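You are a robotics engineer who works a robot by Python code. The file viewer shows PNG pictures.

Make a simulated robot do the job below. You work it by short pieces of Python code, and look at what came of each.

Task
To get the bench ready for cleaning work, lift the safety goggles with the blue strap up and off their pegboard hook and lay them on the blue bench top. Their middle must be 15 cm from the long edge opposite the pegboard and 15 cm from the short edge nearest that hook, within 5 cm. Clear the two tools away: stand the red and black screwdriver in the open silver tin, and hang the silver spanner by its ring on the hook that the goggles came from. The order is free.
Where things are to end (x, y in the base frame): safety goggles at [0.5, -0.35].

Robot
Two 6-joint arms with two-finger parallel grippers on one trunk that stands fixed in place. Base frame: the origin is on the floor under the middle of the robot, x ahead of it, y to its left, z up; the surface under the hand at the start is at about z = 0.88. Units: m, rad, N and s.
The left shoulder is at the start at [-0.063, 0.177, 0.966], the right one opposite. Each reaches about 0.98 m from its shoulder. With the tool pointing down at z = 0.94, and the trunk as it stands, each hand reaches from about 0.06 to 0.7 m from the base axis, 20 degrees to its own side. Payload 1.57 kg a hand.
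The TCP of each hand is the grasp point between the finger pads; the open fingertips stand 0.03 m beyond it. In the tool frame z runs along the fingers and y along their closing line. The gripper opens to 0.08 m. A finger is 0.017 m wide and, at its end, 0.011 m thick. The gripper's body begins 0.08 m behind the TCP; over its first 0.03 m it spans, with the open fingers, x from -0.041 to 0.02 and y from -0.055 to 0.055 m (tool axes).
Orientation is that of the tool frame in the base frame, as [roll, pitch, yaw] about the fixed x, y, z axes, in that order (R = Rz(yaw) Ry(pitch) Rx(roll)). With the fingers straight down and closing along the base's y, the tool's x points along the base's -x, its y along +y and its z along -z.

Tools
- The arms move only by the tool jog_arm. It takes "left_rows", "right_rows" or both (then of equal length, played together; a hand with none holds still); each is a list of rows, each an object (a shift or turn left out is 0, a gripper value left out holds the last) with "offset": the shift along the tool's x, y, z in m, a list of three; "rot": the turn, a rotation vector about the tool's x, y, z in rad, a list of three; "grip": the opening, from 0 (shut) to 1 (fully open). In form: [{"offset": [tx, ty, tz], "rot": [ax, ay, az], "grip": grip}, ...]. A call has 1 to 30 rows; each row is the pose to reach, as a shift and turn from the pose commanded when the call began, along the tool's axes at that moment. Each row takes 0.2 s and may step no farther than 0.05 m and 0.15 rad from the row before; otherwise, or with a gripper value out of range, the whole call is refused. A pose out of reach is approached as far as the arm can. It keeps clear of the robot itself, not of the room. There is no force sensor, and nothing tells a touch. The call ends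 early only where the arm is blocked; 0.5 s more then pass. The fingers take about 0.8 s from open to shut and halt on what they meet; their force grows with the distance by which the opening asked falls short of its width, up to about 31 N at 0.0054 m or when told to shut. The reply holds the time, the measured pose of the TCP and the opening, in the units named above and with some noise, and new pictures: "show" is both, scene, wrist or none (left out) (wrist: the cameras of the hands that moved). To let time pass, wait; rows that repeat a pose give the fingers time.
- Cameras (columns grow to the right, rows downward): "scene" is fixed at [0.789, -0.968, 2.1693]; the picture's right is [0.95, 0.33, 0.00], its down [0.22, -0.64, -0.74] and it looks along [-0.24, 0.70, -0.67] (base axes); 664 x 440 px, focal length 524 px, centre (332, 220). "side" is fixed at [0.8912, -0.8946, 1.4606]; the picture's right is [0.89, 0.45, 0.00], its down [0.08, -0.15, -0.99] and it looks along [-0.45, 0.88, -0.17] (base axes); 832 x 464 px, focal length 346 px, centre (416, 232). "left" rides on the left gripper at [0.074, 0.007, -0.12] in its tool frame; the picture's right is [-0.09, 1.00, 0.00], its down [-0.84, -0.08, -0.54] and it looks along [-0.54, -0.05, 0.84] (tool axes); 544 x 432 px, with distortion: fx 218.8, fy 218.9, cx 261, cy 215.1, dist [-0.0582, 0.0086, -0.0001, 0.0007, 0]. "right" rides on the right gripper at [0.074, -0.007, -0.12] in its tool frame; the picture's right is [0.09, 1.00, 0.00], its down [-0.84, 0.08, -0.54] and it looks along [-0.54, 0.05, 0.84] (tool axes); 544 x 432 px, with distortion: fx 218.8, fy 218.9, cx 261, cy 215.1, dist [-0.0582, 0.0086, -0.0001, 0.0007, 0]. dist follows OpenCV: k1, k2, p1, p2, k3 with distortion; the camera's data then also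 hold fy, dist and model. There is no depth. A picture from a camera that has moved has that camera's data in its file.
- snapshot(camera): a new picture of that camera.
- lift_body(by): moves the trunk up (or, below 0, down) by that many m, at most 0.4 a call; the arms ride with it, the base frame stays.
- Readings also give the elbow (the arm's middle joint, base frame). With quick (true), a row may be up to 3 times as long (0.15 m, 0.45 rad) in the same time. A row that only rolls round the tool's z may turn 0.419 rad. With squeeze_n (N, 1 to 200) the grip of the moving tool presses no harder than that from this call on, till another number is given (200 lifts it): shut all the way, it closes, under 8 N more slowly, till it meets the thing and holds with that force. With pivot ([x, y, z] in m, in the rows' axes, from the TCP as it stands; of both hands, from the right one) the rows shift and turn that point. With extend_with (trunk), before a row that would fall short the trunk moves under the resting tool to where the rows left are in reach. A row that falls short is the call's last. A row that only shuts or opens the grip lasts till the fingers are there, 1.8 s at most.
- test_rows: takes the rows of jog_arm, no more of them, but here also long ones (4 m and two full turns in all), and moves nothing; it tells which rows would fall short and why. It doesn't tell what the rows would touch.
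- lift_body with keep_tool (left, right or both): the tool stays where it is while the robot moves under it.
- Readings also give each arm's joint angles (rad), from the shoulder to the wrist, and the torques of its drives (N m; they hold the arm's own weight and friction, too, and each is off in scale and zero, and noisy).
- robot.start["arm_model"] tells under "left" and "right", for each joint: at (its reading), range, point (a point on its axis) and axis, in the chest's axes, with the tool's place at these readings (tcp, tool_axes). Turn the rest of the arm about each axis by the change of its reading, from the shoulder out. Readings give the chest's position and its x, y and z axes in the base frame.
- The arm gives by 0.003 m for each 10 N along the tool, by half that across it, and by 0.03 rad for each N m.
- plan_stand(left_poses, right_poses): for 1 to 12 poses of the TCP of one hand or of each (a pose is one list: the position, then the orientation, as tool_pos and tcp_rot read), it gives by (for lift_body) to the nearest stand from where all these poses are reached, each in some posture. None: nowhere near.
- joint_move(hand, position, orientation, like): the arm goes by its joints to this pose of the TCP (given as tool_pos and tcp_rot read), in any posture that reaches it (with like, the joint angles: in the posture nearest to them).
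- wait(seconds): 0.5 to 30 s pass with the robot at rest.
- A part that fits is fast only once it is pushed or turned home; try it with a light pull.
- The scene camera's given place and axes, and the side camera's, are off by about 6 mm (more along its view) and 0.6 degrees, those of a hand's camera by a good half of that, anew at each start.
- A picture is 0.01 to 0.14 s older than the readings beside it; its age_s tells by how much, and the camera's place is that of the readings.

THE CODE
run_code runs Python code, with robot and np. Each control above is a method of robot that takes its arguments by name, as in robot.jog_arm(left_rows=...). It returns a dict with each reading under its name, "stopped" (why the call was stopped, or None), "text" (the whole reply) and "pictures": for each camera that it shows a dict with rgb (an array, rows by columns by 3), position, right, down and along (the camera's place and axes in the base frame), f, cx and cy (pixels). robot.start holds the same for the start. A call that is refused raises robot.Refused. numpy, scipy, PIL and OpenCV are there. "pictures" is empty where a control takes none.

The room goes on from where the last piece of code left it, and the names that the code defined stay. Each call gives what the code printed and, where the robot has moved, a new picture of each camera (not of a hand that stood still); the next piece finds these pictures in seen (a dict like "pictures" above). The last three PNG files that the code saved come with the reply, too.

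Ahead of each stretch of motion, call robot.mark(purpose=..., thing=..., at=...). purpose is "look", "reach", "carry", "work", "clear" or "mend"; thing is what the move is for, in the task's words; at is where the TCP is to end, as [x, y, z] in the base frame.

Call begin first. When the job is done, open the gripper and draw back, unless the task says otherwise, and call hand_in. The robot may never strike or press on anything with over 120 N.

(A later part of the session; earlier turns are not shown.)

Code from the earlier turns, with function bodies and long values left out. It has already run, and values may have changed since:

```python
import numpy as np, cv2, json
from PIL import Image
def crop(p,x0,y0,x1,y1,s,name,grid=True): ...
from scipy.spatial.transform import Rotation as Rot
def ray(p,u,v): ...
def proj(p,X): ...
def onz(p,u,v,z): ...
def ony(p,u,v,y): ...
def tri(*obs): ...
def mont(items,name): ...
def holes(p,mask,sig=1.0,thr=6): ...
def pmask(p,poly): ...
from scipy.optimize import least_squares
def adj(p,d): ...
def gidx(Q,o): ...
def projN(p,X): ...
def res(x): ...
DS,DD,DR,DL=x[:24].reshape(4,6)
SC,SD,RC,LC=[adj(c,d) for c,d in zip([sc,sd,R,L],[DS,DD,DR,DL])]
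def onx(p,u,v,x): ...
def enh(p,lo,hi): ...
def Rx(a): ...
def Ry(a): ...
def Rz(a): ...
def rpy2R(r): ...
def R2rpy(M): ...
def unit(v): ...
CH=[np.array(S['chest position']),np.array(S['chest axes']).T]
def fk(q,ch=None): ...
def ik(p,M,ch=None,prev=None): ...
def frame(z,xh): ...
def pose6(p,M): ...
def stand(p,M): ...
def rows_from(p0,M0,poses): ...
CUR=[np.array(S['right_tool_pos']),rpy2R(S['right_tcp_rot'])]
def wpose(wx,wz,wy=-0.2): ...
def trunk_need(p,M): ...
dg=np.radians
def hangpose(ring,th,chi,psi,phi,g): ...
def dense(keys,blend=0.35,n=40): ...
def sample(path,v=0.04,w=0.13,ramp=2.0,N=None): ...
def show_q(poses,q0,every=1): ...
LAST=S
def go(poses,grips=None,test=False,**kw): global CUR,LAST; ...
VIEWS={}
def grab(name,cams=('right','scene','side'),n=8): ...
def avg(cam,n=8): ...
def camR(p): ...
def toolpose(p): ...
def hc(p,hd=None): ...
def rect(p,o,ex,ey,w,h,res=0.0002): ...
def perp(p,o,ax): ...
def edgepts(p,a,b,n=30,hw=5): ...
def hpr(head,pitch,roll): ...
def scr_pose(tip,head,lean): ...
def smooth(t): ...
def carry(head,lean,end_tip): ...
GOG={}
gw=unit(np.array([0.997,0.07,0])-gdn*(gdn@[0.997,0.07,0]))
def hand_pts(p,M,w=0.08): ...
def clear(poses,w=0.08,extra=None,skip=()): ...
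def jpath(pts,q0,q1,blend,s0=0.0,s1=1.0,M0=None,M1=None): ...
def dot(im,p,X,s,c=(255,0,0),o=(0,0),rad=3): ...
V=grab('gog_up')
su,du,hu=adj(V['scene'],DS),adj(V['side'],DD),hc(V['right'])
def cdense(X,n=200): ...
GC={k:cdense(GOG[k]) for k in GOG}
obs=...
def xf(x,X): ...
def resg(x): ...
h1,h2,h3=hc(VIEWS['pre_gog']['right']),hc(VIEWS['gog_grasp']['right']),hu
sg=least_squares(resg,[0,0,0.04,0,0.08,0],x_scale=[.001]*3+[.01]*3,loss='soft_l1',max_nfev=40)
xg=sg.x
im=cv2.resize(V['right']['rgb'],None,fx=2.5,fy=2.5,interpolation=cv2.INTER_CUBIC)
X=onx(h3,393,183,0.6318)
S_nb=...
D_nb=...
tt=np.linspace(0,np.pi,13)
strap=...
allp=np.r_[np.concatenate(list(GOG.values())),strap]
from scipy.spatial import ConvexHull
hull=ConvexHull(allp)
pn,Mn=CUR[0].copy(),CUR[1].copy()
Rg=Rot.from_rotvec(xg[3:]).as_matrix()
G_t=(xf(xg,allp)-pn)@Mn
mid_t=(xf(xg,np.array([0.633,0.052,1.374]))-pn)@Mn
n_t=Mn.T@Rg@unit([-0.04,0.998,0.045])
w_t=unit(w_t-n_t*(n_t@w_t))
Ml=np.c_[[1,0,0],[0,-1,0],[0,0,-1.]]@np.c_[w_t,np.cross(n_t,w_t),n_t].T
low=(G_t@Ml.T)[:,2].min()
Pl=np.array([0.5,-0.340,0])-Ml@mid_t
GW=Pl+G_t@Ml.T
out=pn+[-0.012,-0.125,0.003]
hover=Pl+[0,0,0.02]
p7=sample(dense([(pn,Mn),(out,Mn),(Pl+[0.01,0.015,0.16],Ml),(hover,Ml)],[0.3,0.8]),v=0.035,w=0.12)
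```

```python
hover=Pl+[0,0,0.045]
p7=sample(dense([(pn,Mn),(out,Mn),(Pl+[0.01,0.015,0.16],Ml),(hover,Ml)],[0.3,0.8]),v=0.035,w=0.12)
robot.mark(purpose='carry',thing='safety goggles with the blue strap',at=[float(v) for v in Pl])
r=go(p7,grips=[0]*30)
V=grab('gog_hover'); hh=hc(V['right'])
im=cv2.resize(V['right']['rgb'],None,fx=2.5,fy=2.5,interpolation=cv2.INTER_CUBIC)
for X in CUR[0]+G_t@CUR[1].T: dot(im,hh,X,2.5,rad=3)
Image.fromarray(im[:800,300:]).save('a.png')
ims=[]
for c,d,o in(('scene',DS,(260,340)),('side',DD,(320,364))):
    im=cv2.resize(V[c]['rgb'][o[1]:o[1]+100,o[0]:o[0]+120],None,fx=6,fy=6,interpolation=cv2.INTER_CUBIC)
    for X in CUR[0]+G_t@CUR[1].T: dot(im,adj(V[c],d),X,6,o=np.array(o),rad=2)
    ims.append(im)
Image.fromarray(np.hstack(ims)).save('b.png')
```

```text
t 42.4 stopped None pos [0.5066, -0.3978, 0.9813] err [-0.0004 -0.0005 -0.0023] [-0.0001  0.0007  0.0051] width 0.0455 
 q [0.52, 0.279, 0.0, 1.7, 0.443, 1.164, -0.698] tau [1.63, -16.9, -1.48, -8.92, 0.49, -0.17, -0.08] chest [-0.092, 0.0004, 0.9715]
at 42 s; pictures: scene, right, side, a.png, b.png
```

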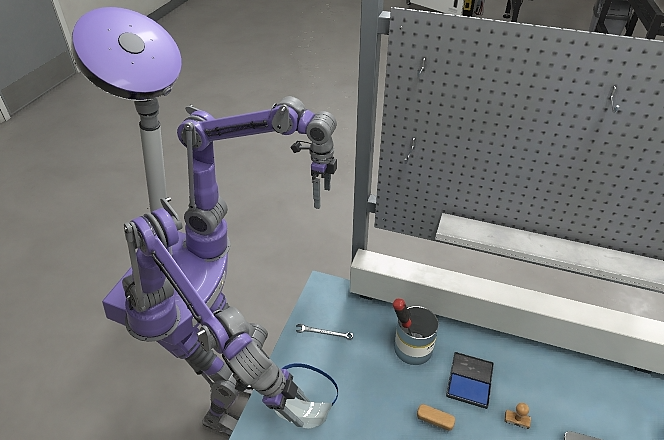

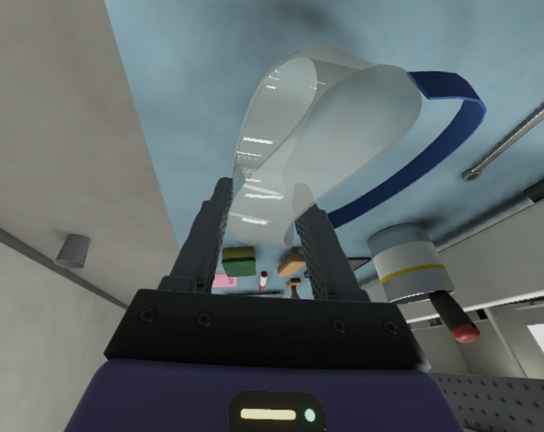

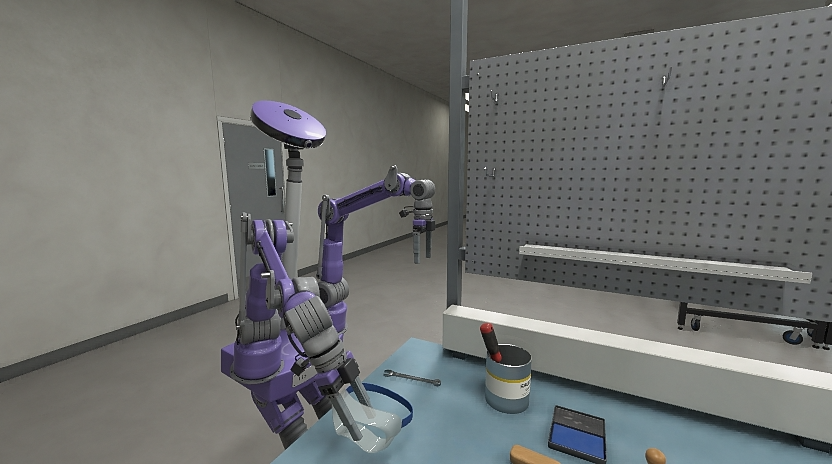

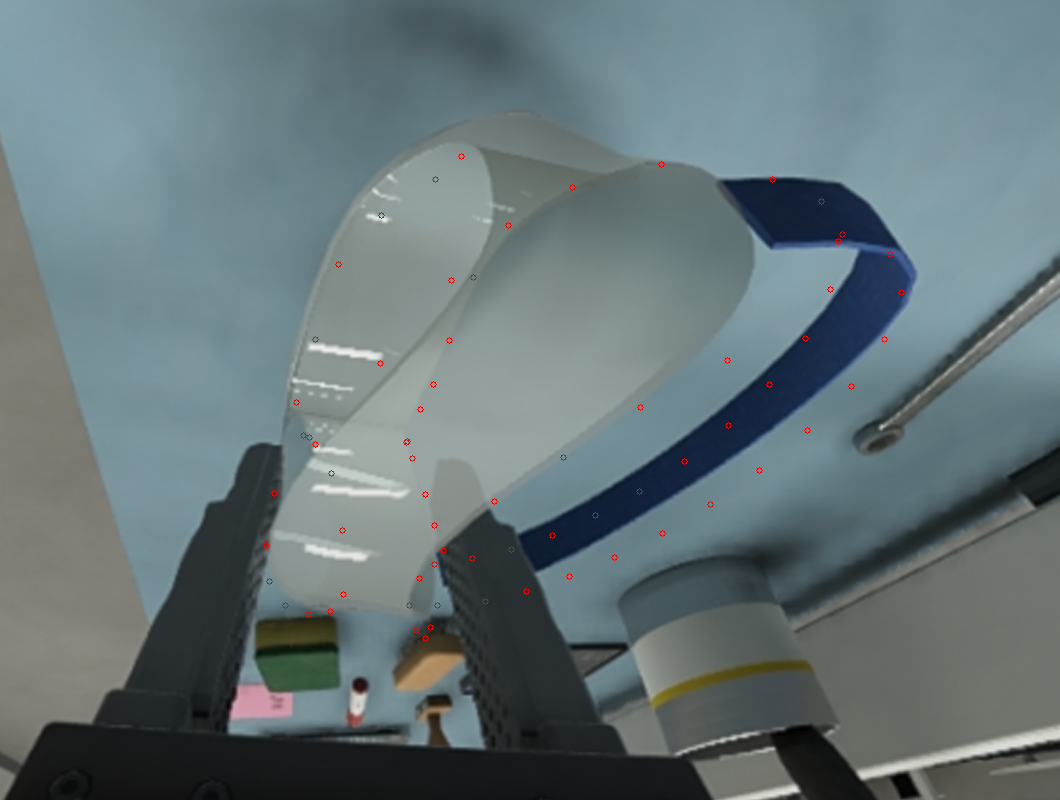

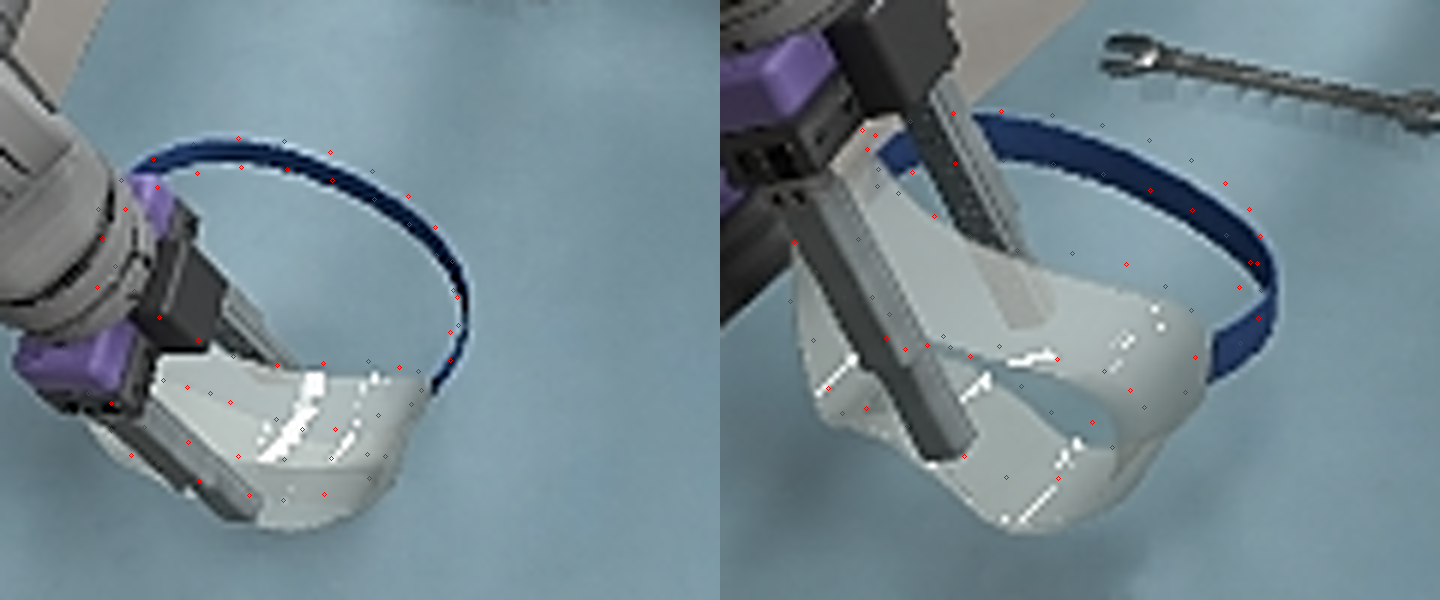

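```python
s3,d3=adj(V['scene'],DS),adj(V['side'],DD)
mont([(V['scene'],270,385,345,435,10),(V['side'],328,395,410,460,9)],'b.png')
print(tri((s3,308.7,427.5),(d3,371.2,452.2)))
W=CUR[0]+G_t@CUR[1].T
i=0
for k in GOG: print(k,W[i:i+len(GOG[k])].round(3).tolist()); i+=len(GOG[k])
crop(enh(VIEWS['pre_gog']['right'],50,150),230,45,370,215,6,'a.png')
```

```text
(array([ 0.5378, -0.402 ,  0.9098]), [0.0019, 0.0019])
btop [[0.434, -0.352, 0.995], [0.444, -0.362, 0.997], [0.456, -0.37, 0.998], [0.471, -0.378, 0.998], [0.489, -0.382, 0.998], [0.505, -0.383, 0.996], [0.523, -0.381, 0.995], [0.54, -0.374, 0.995], [0.556, -0.365, 0.991], [0.567, -0.359, 0.982], [0.573, -0.352, 0.97], [0.574, -0.35, 0.951]]
ntop [[0.426, -0.347, 0.945], [0.438, -0.355, 0.931], [0.452, -0.364, 0.925], [0.465, -0.369, 0.928], [0.478, -0.374, 0.938], [0.489, -0.375, 0.943], [0.499, -0.377, 0.943], [0.518, -0.374, 0.937], [0.528, -0.371, 0.929], [0.54, -0.365, 0.924], [0.556, -0.355, 0.929], [0.569, -0.349, 0.936]]
bbot [[0.435, -0.396, 0.983], [0.447, -0.405, 0.989], [0.464, -0.415, 0.99], [0.481, -0.42, 0.99], [0.5, -0.421, 0.991], [0.521, -0.419, 0.989], [0.538, -0.413, 0.988], [0.555, -0.405, 0.983], [0.566, -0.395, 0.976], [0.572, -0.389, 0.966]]
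nbot [[0.43, -0.389, 0.949], [0.439, -0.389, 0.937], [0.452, -0.397, 0.928], [0.465, -0.405, 0.93], [0.48, -0.41, 0.941], [0.499, -0.413, 0.943], [0.519, -0.409, 0.937], [0.532, -0.403, 0.929], [0.547, -0.395, 0.929], [0.564, -0.389, 0.943]]
at 42 s; pictures: b.png, a.png
```

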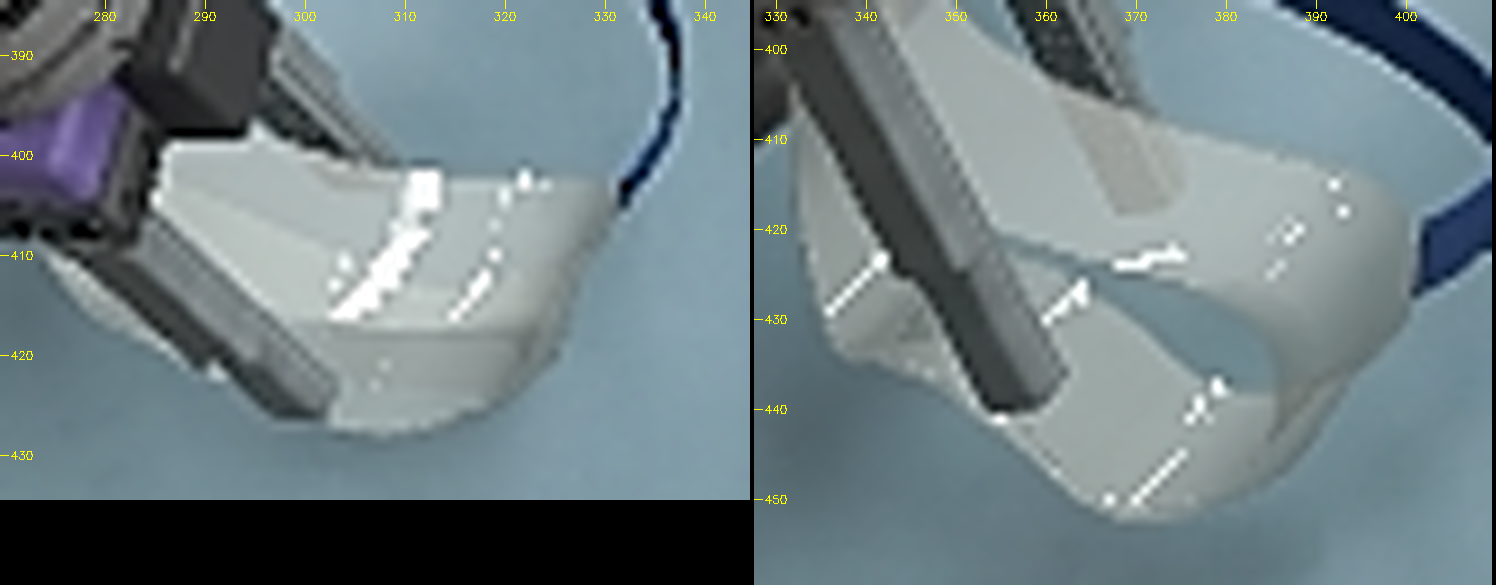

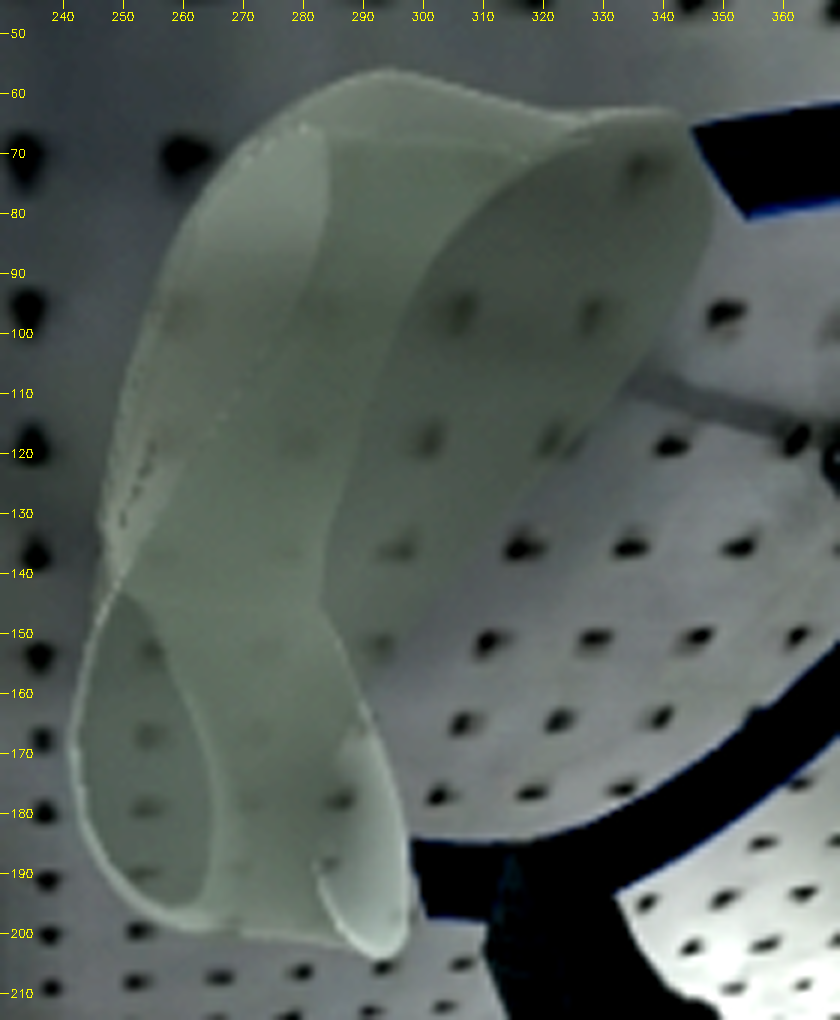

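```python
p=enh(VIEWS['pre_gog']['right'],50,150); o=np.array([230,45])
im=cv2.resize(p['rgb'][45:215,230:370],None,fx=6,fy=6,interpolation=cv2.INTER_CUBIC)
for k,c in zip(GOG,[(255,0,0),(0,255,255),(255,255,0),(255,0,255)]):
    for X in GOG[k]: dot(im,h1,X,6,c,o,4)
Image.fromarray(im).save('a.png')
# right cheek, lower front rim: match scene and side curves in the hover pictures
S_c=[(303,426.5),(307,427.7),(311,427.3),(316,425.8),(320,423.3)]
D_c=cdense(np.array([(355,441.5),(360,446),(365,450.3),(370,452),(375,451.8),(380,450.3),(385,447.3),(390,442)]),300)
for uv in S_c: print(min((tri((s3,)+uv,(d3,)+tuple(w)) for w in D_c),key=lambda r:r[1][0]))
```

```text
(array([ 0.5248, -0.4111,  0.922 ]), [0.0, 0.0])
(array([ 0.5341, -0.4083,  0.9166]), [0.0, 0.0])
(array([ 0.5425, -0.4027,  0.9133]), [0.0, 0.0])
(array([ 0.5532, -0.3958,  0.9149]), [0.0, 0.0])
(array([ 0.5611, -0.388 ,  0.9183]), [0.0, 0.0])
at 42 s; pictures: a.png
```

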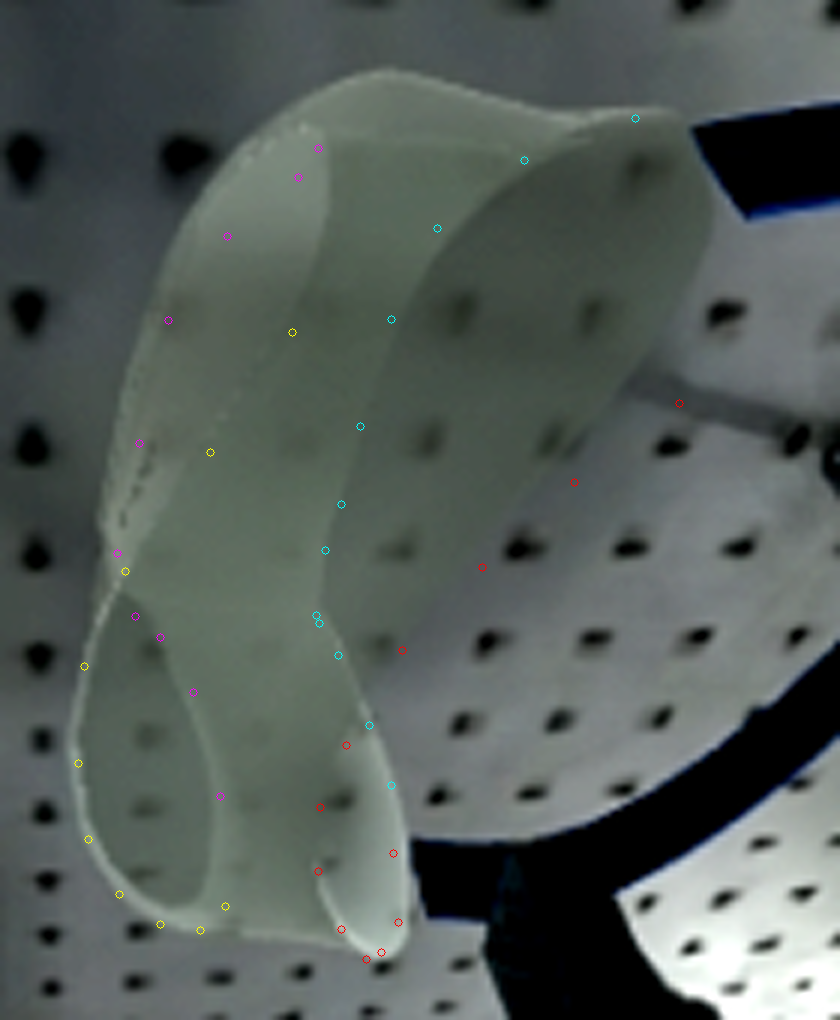

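```python
piv=np.array([0.5,-0.402,0.913]); Rr=Rx(dg(-5))
Pl2=piv+Rr@(CUR[0]-piv)+[0,-0.002,-0.0335]; Ml2=Rr@CUR[1]
robot.mark(purpose='carry',thing='safety goggles with the blue strap',at=[float(v) for v in Pl2])
r=go(sample(dense([CUR,(Pl2,Ml2)]),v=0.011),grips=[0]*30)
V=grab('gog_down')
mont([(V['scene'],255,355,355,440,7),(V['side'],320,379,425,464,7)],'b.png')
```

```text
t 43.9 stopped None pos [0.5074, -0.3933, 0.9492] err [ 0.0004 -0.0002 -0.0002] [-0.0016 -0.0006  0.0046] width 0.0455 
 q [0.478, 0.278, 0.0, 1.798, 0.351, 1.103, -0.656] tau [0.99, -16.21, -1.68, -8.64, 0.22, -0.29, -0.07] chest [-0.092, 0.0003, 0.9715]
at 44 s; pictures: scene, right, side, b.png
```

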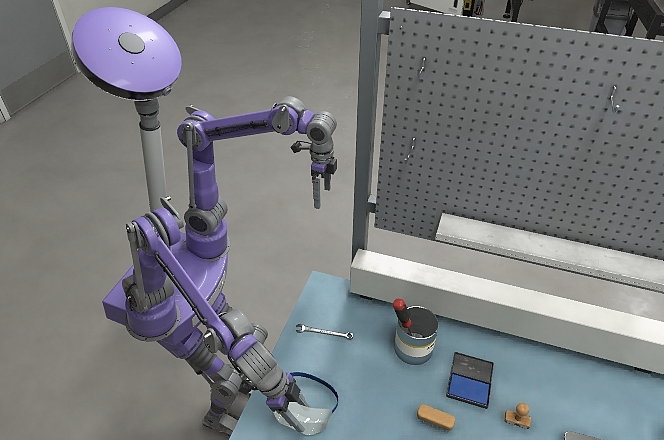

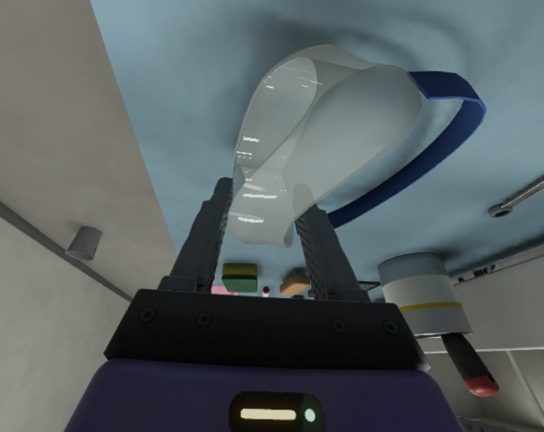

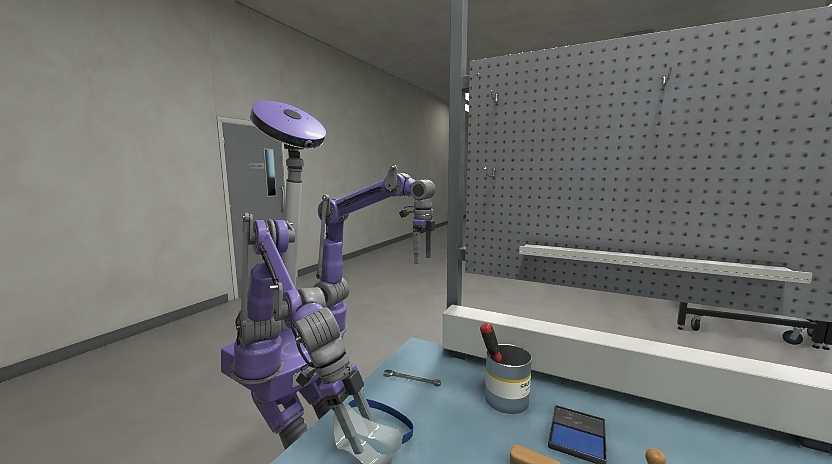

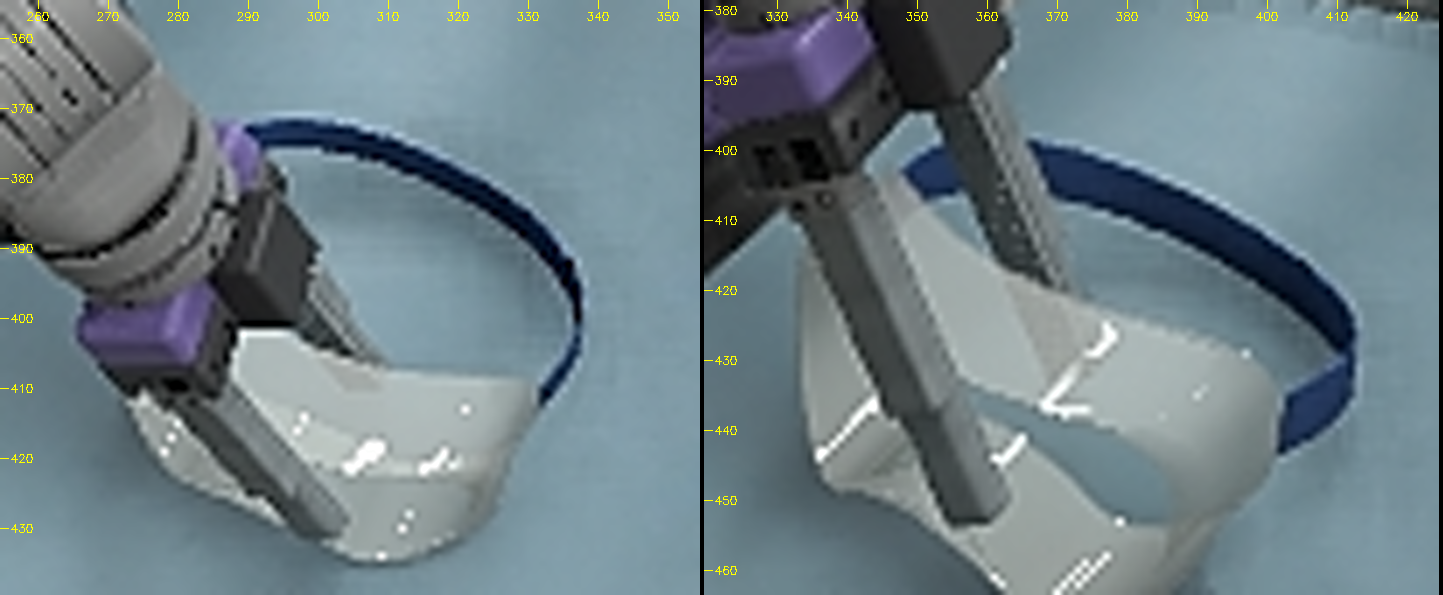

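```python
r=go([(CUR[0]+[0,0,-0.002],CUR[1]),(CUR[0]+[0,0,-0.004],CUR[1])],grips=[0,0])
V2=grab('gog_down2')
mont([(V['right'],220,20,500,260,2),(V2['right'],220,20,500,260,2)],'b.png')
```

```text
t 44.4 stopped None pos [0.507, -0.3928, 0.9475] err [0.     0.0003 0.0021] [ 0.0035 -0.0062  0.0047] width 0.0455 
 q [0.48, 0.279, 0.0, 1.806, 0.358, 1.101, -0.661] tau [0.85, -15.55, -1.46, -7.29, 0.19, 0.17, -0.18] chest [-0.0925, 0.0006, 0.9715]
at 44 s; pictures: scene, side, b.png
```

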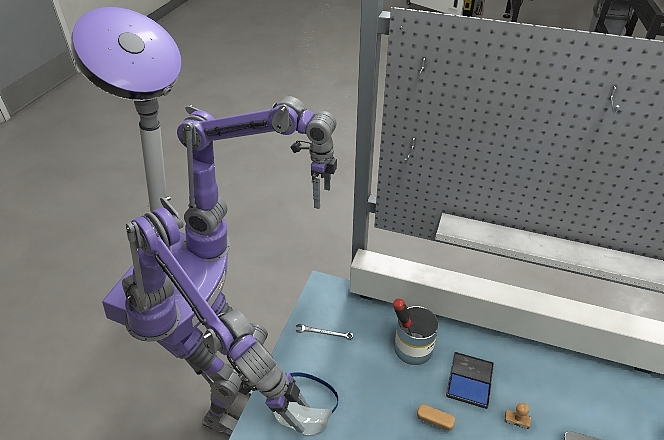

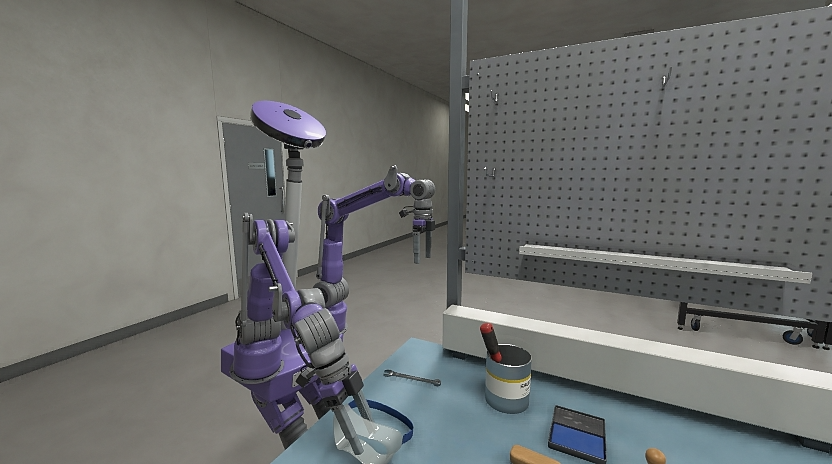

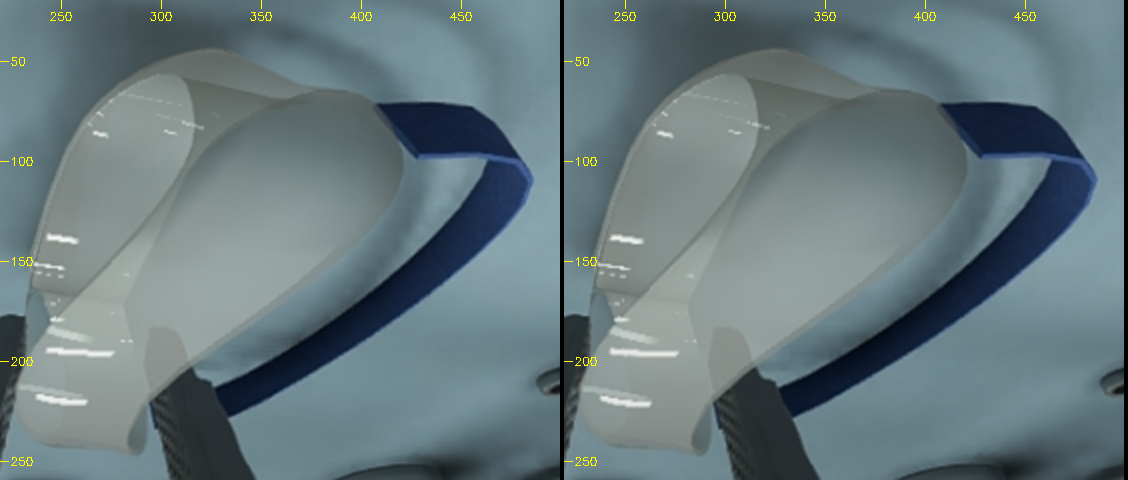

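```python
HV={k:hc(VIEWS[k]['right']) for k in VIEWS}
RING=np.array([0.5442,-0.0917,0.8854]); THR=np.array([0.4011,-0.1106,0.883])
def around(k,X,h=16,s=11):
    u=proj(HV[k],X).round().astype(int); return (HV[k],max(u[0]-h,0),max(u[1]-h,0),min(u[0]+h,544),min(u[1]+h,432),s)
mont([around(k,RING) for k in('pre_scr2','scr_grasp2','scr_grasp','gog_down2')],'a.png')
spx=unit([*(RING-THR)[:2],0]); spy=np.cross([0,0,1.],spx)
ims=[rect(HV[k],np.r_[THR[:2],0.884],spx,-spy,(-0.025,0.165),(-0.02,0.02),0.00015) for k in('pre_scr2','scr_grasp2','scr_lift')]
Image.fromarray(np.vstack(ims)).save('b.png')
ims=[rect(HV[k],np.r_[THR[:2],0.884],spx,np.array([0,0,-1.]),(-0.025,0.165),(-0.02,0.02),0.00015) for k in('pre_scr','scr_grasp','gog_down2')]
Image.fromarray(np.vstack(ims)).save('c.png')
for k in('pre_scr2','scr_grasp2','scr_lift','pre_scr','scr_grasp','gog_down2'): print(k,HV[k]['position'],proj(HV[k],RING))
```

```text
pre_scr2 [ 0.4225 -0.2026  1.0946] [177.3369  58.7106]
scr_grasp2 [ 0.443  -0.1966  1.0532] [158.925  49.009]
scr_lift [ 0.4439 -0.1987  1.0813] [168.6493  72.2382]
pre_scr [ 0.2885 -0.2866  1.0186] [326.0378 214.1157]
scr_grasp [ 0.3202 -0.2773  0.9677] [337.6905 241.2353]
gog_down2 [ 0.3906 -0.4151  1.027 ] [500.9255 211.6575]
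at 44 s; pictures: a.png, b.png, c.png
```

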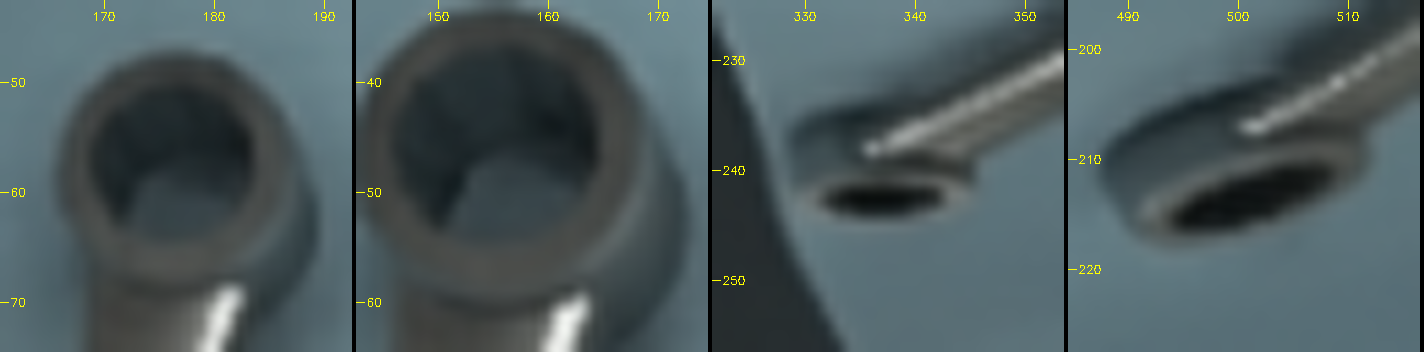

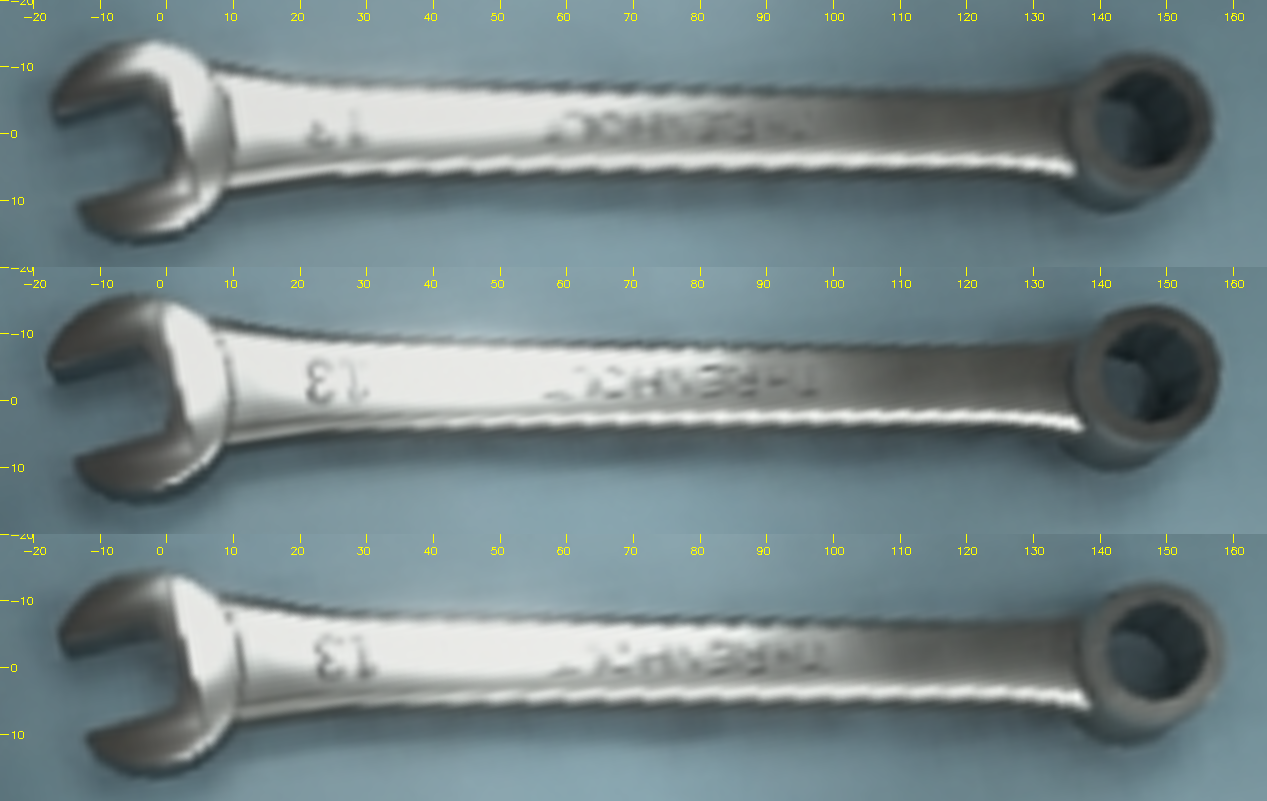

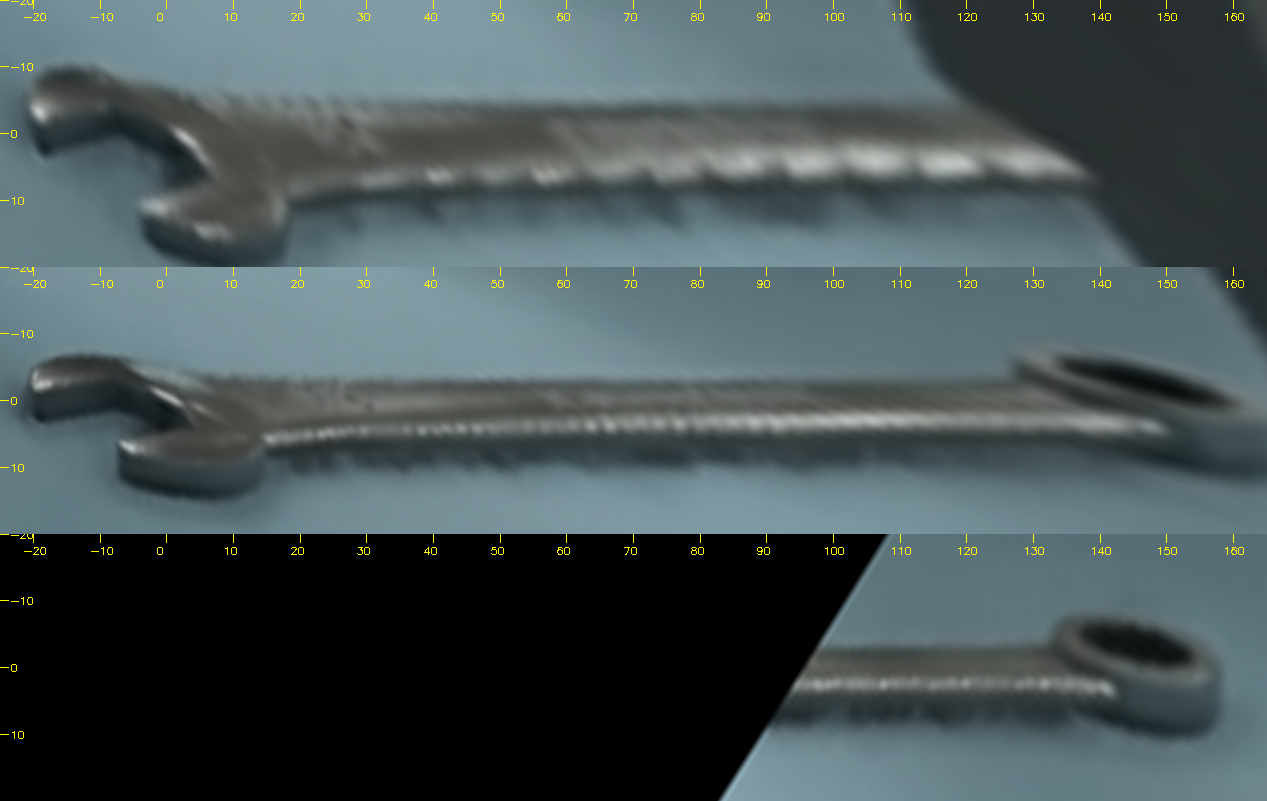

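```python
TIP=np.array([0.6315,0.0114,1.4698]); BEND=np.array([0.6315,0.0213,1.4523]); ROOT=np.array([0.6315,0.0988,1.449]); tdir=unit(BEND-TIP)
CHup=[CH[0]+[0.025,0,0.057],CH[1]]
def dd(p,M,ch):
    cp,cR=ch; w=cR.T@(p-0.22*M[:,2]-cp)-[0.03,-0.1766,0]; return np.hypot(np.hypot(w[0],w[1])-0.1,w[2])
for phi_ in(18,22,26,30,34):
  for g in(0.085,0.1):
    best=None
    for th in range(20,62,2):
        for chi in range(0,45,5):
            for psi in range(0,55,5):
                p,M,n,s=hangpose(TIP-0.012*tdir,dg(th),dg(chi),dg(psi),dg(phi_),g); al=np.degrees(np.arccos(n@tdir))
                if best and al>=best[0]: continue
                d=dd(p,M,CHup)
                if d<0.642: best=(round(al,1),th,chi,psi,round(d,3),ik(p,M,CHup)[0].round(2))
    p,M,n,s=hangpose(BEND+[0,0.02,-0.004],dg(5),dg(10),dg(8),dg(phi_),g)
    print(phi_,g,best,'end',dd(p,M,CHup).round(3))
print('ring top',tri((HV['pre_scr2'],176.2,57.2),(HV['scr_grasp2'],155.2,45.5),(HV['scr_grasp'],337.1,242.6),(HV['gog_down2'],501.2,213.7)))
h_sp=np.arctan2(spx[1],spx[0]); print(np.degrees(h_sp))
for phi_ in(22,26,30):
  for dl in(0,4,6,8,10):
    M=hpr(h_sp+dg(dl),dg(phi_),np.pi); c=np.r_[(THR+0.058*spx)[:2],0.882]; print(phi_,dl,ik(c-0.028*M[:,2],M)[0].round(3))
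```

```text
18 0.085 (np.float64(25.9), 42, 30, 30, np.float64(0.641), array([0.03, 0.22, 0.  , 0.7 , 1.12, 0.9 , 2.16])) end 0.589
18 0.1 (np.float64(23.9), 40, 20, 35, np.float64(0.641), array([0.1 , 0.25, 0.  , 0.74, 1.18, 1.1 , 2.11])) end 0.58
22 0.085 (np.float64(22.2), 44, 25, 35, np.float64(0.642), array([0.04, 0.22, 0.  , 0.69, 1.15, 0.93, 2.17])) end 0.579
22 0.1 (np.float64(20.4), 44, 20, 45, np.float64(0.641), array([0.04, 0.19, 0.  , 0.68, 1.11, 0.96, 2.32])) end 0.57
26 0.085 (np.float64(19.0), 48, 25, 30, np.float64(0.642), array([0.07, 0.22, 0.  , 0.7 , 1.17, 0.95, 2.06])) end 0.571
26 0.1 (np.float64(17.0), 48, 20, 45, np.float64(0.639), array([0.03, 0.17, 0.  , 0.67, 1.09, 0.9 , 2.32])) end 0.562
30 0.085 (np.float64(15.4), 50, 20, 40, np.float64(0.642), array([0.05, 0.2 , 0.  , 0.67, 1.16, 0.9 , 2.18])) end 0.562
30 0.1 (np.float64(13.5), 50, 15, 45, np.float64(0.64), array([0.08, 0.19, 0.  , 0.68, 1.14, 0.97, 2.22])) end 0.554
34 0.085 (np.float64(12.5), 54, 20, 35, np.float64(0.641), array([0.07, 0.2 , 0.  , 0.69, 1.19, 0.93, 2.06])) end 0.555
34 0.1 (np.float64(10.1), 52, 10, 45, np.float64(0.642), array([0.12, 0.21, 0.  , 0.68, 1.19, 1.05, 2.13])) end 0.547
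ring top (array([ 0.5452, -0.0906,  0.8871]), [0.0008, 0.0014, 0.0011, 0.0005])
7.523820438638627
22 0 [-0.151  0.049  0.     1.997 -0.033  1.028 -3.117]
22 4 [-0.135  0.049  0.     1.996  0.007  1.029  3.067]
22 6 [-0.127  0.05   0.     1.996  0.027  1.03   3.017]
22 8 [-0.119  0.051  0.     1.995  0.047  1.033  2.968]
22 10 [-0.111  0.052  0.     1.995  0.066  1.036  2.919]
26 0 [-0.151  0.02   0.     2.031 -0.036  0.959 -3.116]
26 4 [-0.131  0.02   0.     2.03   0.015  0.959  3.06 ]
26 6 [-0.122  0.021  0.     2.03   0.041  0.961  3.006]
26 8 [-0.112  0.023  0.     2.029  0.066  0.964  2.952]
26 10 [-0.103  0.024  0.     2.029  0.091  0.968  2.899]
30 0 [-0.151 -0.004  0.     2.068 -0.038  0.889 -3.114]
30 4 [-0.128 -0.004  0.     2.068  0.025  0.89   3.051]
30 6 [-0.117 -0.003  0.     2.067  0.057  0.892  2.992]
30 8 [-0.105 -0.001  0.     2.066  0.088  0.896  2.933]
30 10 [-0.094  0.001  0.     2.066  0.119  0.902  2.875]
at 44 s; pictures: none, as the robot has not moved
```

```python
robot.mark(purpose='clear',thing='safety goggles with the blue strap',at=[float(v) for v in CUR[0]+[0,0,0.075]])
r=go([tuple(CUR)],grips=[0.95],squeeze_n=200)
V=grab('gog_rel')
mont([(V['scene'],255,355,355,440,7),(V['side'],320,379,425,464,7)],'b.png')
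```

```text
t 45.3 stopped None pos [0.5076, -0.3933, 0.9429] err [ 0.0006 -0.0002 -0.0025] [0.0002 0.0006 0.0045] width 0.0766 
 q [0.476, 0.284, 0.0, 1.81, 0.351, 1.105, -0.654] tau [0.88, -16.38, -1.16, -8.79, 0.23, -0.17, -0.02] chest [-0.0923, 0.0005, 0.9715]
at 45 s; pictures: scene, right, side, b.png
```

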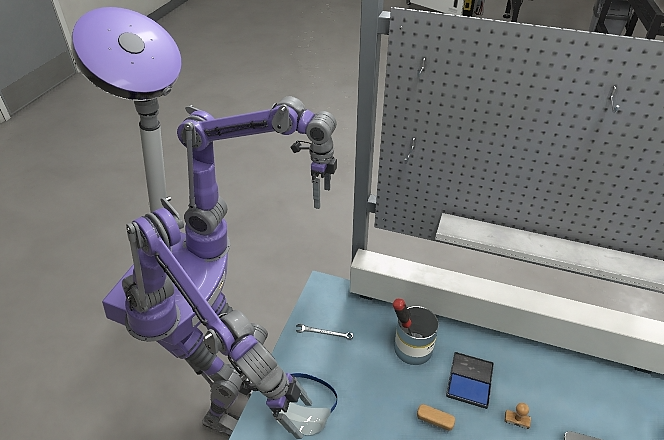

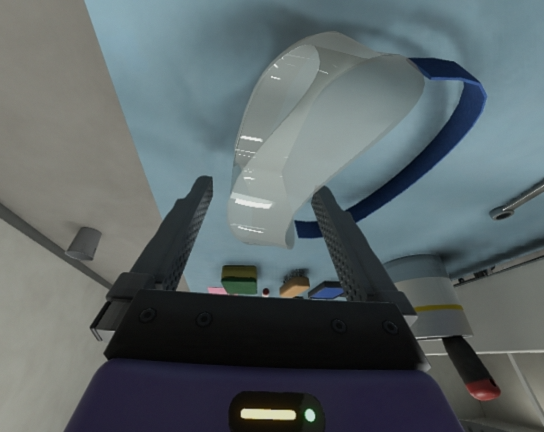

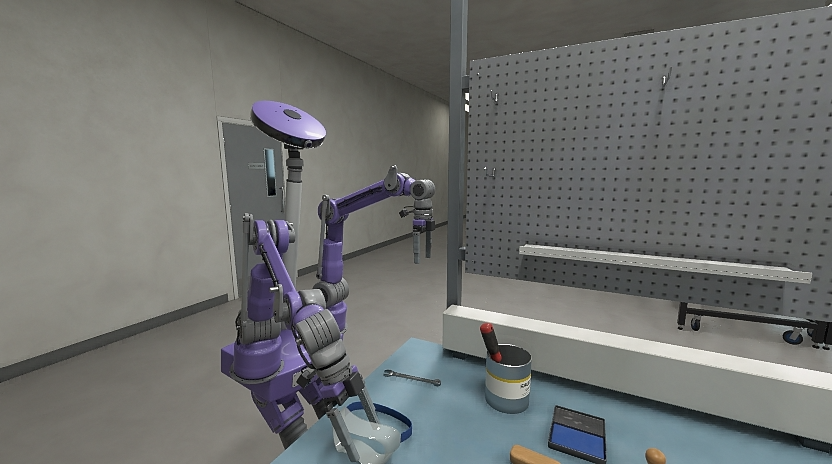

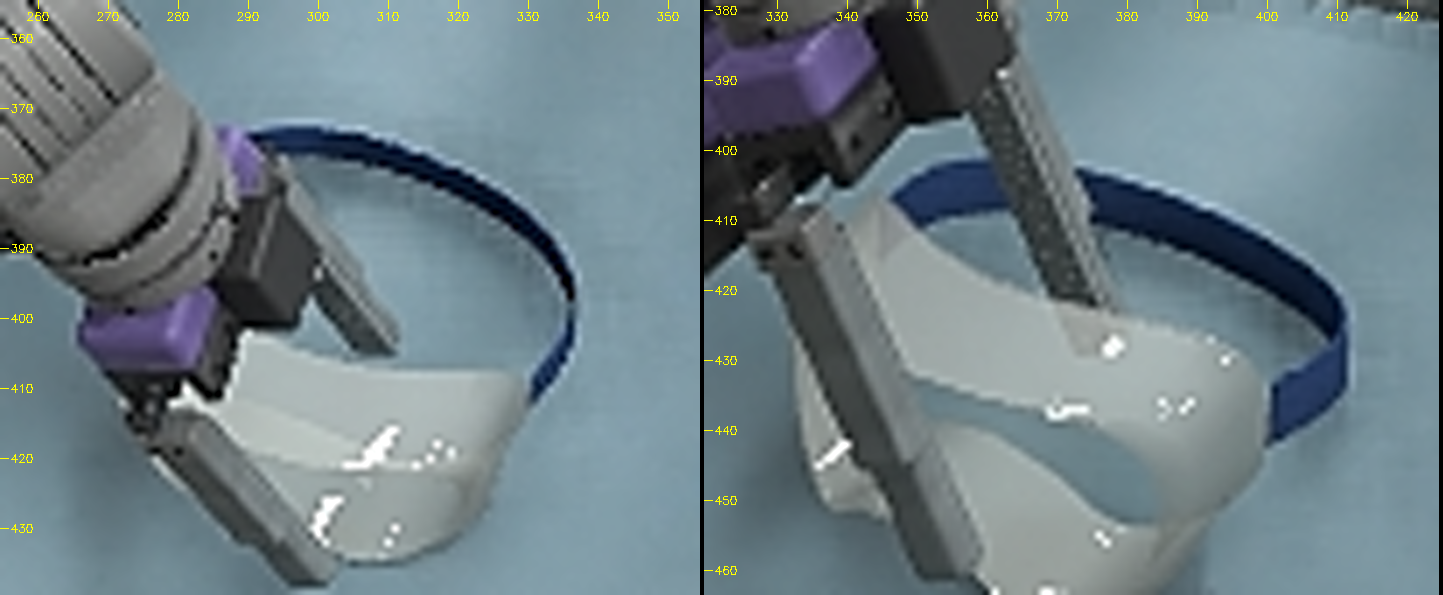

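```python
r=robot.lift_body(by=0.075,keep_tool='left'); print(r['text']); LAST=r
CH[0]=np.array(r['chest position']); CH[1]=np.array(r['chest axes']).T
print('cmd+0.075',CUR[0]+[0,0,0.075],R2rpy(CUR[1]))
print(fk(r['right_joint angles']))
```

```text
time_s: 47.1
left_tool_pos: [0.3662, 0.1767, 1.1804]
left_tcp_rot: [-3.141, 0.0, 3.141]
left_width: 0.08
left_joint angles: [0.0, -0.154, 0.0, 1.426, 0.0, 1.496, 0.0]
left_joint torques: [-1.88, -7.97, -2.0, -8.76, 0.16, -0.06, 0.0]
left_elbow: [-0.0508, 0.1764, 1.3887]
right_tool_pos: [0.5058, -0.3931, 1.0193]
right_tcp_rot: [3.108, 0.422, -3.06]
right_width: 0.0766
right_joint angles: [0.496, 0.272, 0.0, 1.967, 0.311, 1.178, -0.651]
right_joint torques: [-0.06, -13.83, -1.42, -8.9, 0.35, -0.31, -0.07]
right_elbow: [0.0848, -0.2195, 1.3669]
trunk travel left (down, up): [-0.325, 0.003]
chest position: [-0.054, -0.0009, 1.0469]
chest axes: [[0.9972, 0.0, -0.0749], [0.0, 1.0, 0.0], [0.0749, 0.0, 0.9972]]
cmd+0.075 [ 0.507  -0.3931  1.0204] [ 3.1083  0.4155 -3.0634]
(array([ 0.5053, -0.3934,  1.0198]), array([[-0.9097, -0.0962,  0.404 ],
       [-0.0757,  0.9949,  0.0665],
       [-0.4083,  0.0299, -0.9124]]))
at 47 s; pictures: scene, right, side
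```

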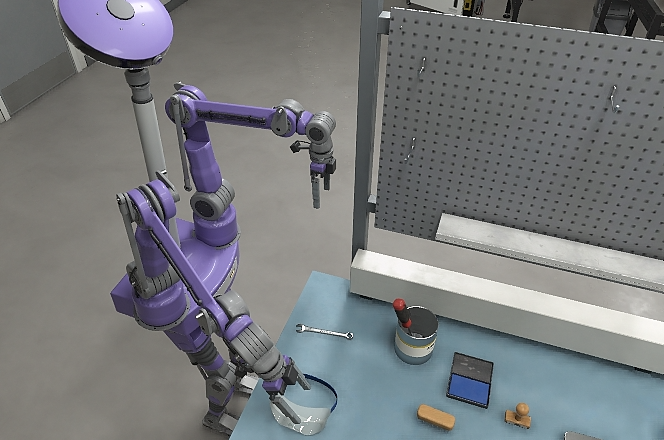

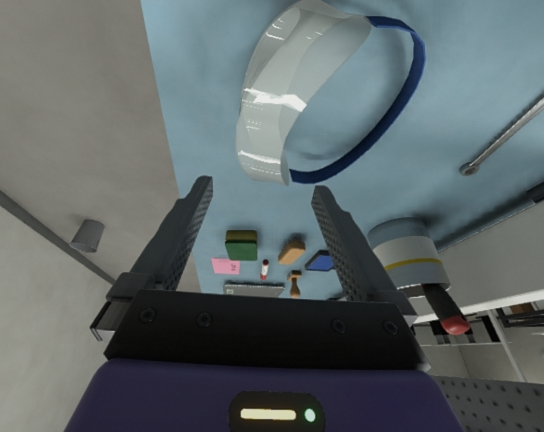

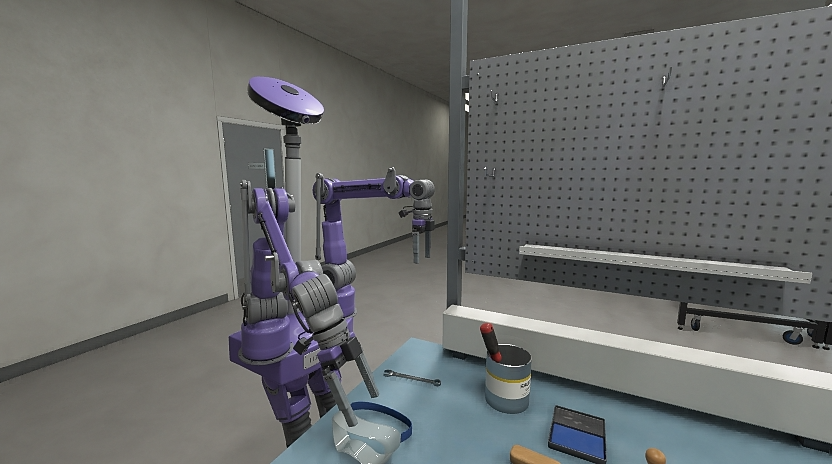

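```python
CUR=[np.array([0.506,-0.3932,1.0198]),rpy2R([3.108,0.418,-3.062])]
V=grab('gog_clear'); hq=hc(V['right']); sq=adj(V['scene'],DS)
print('strap back',onz(sq,313,376.5,0.895),'lens front',onz(sq,300,432,0.885),'right end',onz(sq,330,409,0.915),'left',onz(sq,273,408,0.915))
for phi_ in(15,18,22,26,30):
  for g in(0.08,):
    best=None
    for th in range(20,62,2):
        for chi in range(0,45,5):
            for psi in range(0,50,5):
                p,M,n,s=hangpose(TIP-0.012*tdir,dg(th),dg(chi),dg(psi),dg(phi_),g); al=np.degrees(np.arccos(n@tdir))
                if best and al>=best[0]: continue
                d=dd(p,M,CH)
                if d<0.642: best=(round(al,1),th,chi,psi,round(d,3),ik(p,M@Rz(np.pi))[0].round(2))
    print(phi_,g,best)
```

```text
strap back [ 0.4939 -0.2587  0.895 ] lens front [ 0.515  -0.4104  0.885 ] right end [ 0.5717 -0.3426  0.915 ] left [ 0.4332 -0.3871  0.915 ]
15 0.08 (np.float64(23.9), 40, 20, 30, np.float64(0.641), array([ 0.09,  0.37,  0.  ,  0.85,  1.1 ,  1.17, -1.01]))
18 0.08 (np.float64(20.4), 44, 20, 40, np.float64(0.642), array([ 0.05,  0.32,  0.  ,  0.8 ,  1.03,  1.07, -0.8 ]))
22 0.08 (np.float64(17.0), 48, 20, 45, np.float64(0.641), array([ 0.01,  0.29,  0.  ,  0.77,  0.97,  0.98, -0.69]))
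26 0.08 (np.float64(13.5), 50, 15, 45, np.float64(0.641), array([ 0.04,  0.3 ,  0.  ,  0.78,  1.02,  1.03, -0.78]))
30 0.08 (np.float64(10.4), 54, 15, 45, np.float64(0.639), array([ 0.03,  0.27,  0.  ,  0.78,  1.  ,  0.98, -0.79]))
at 47 s; pictures: none, as the robot has not moved
```

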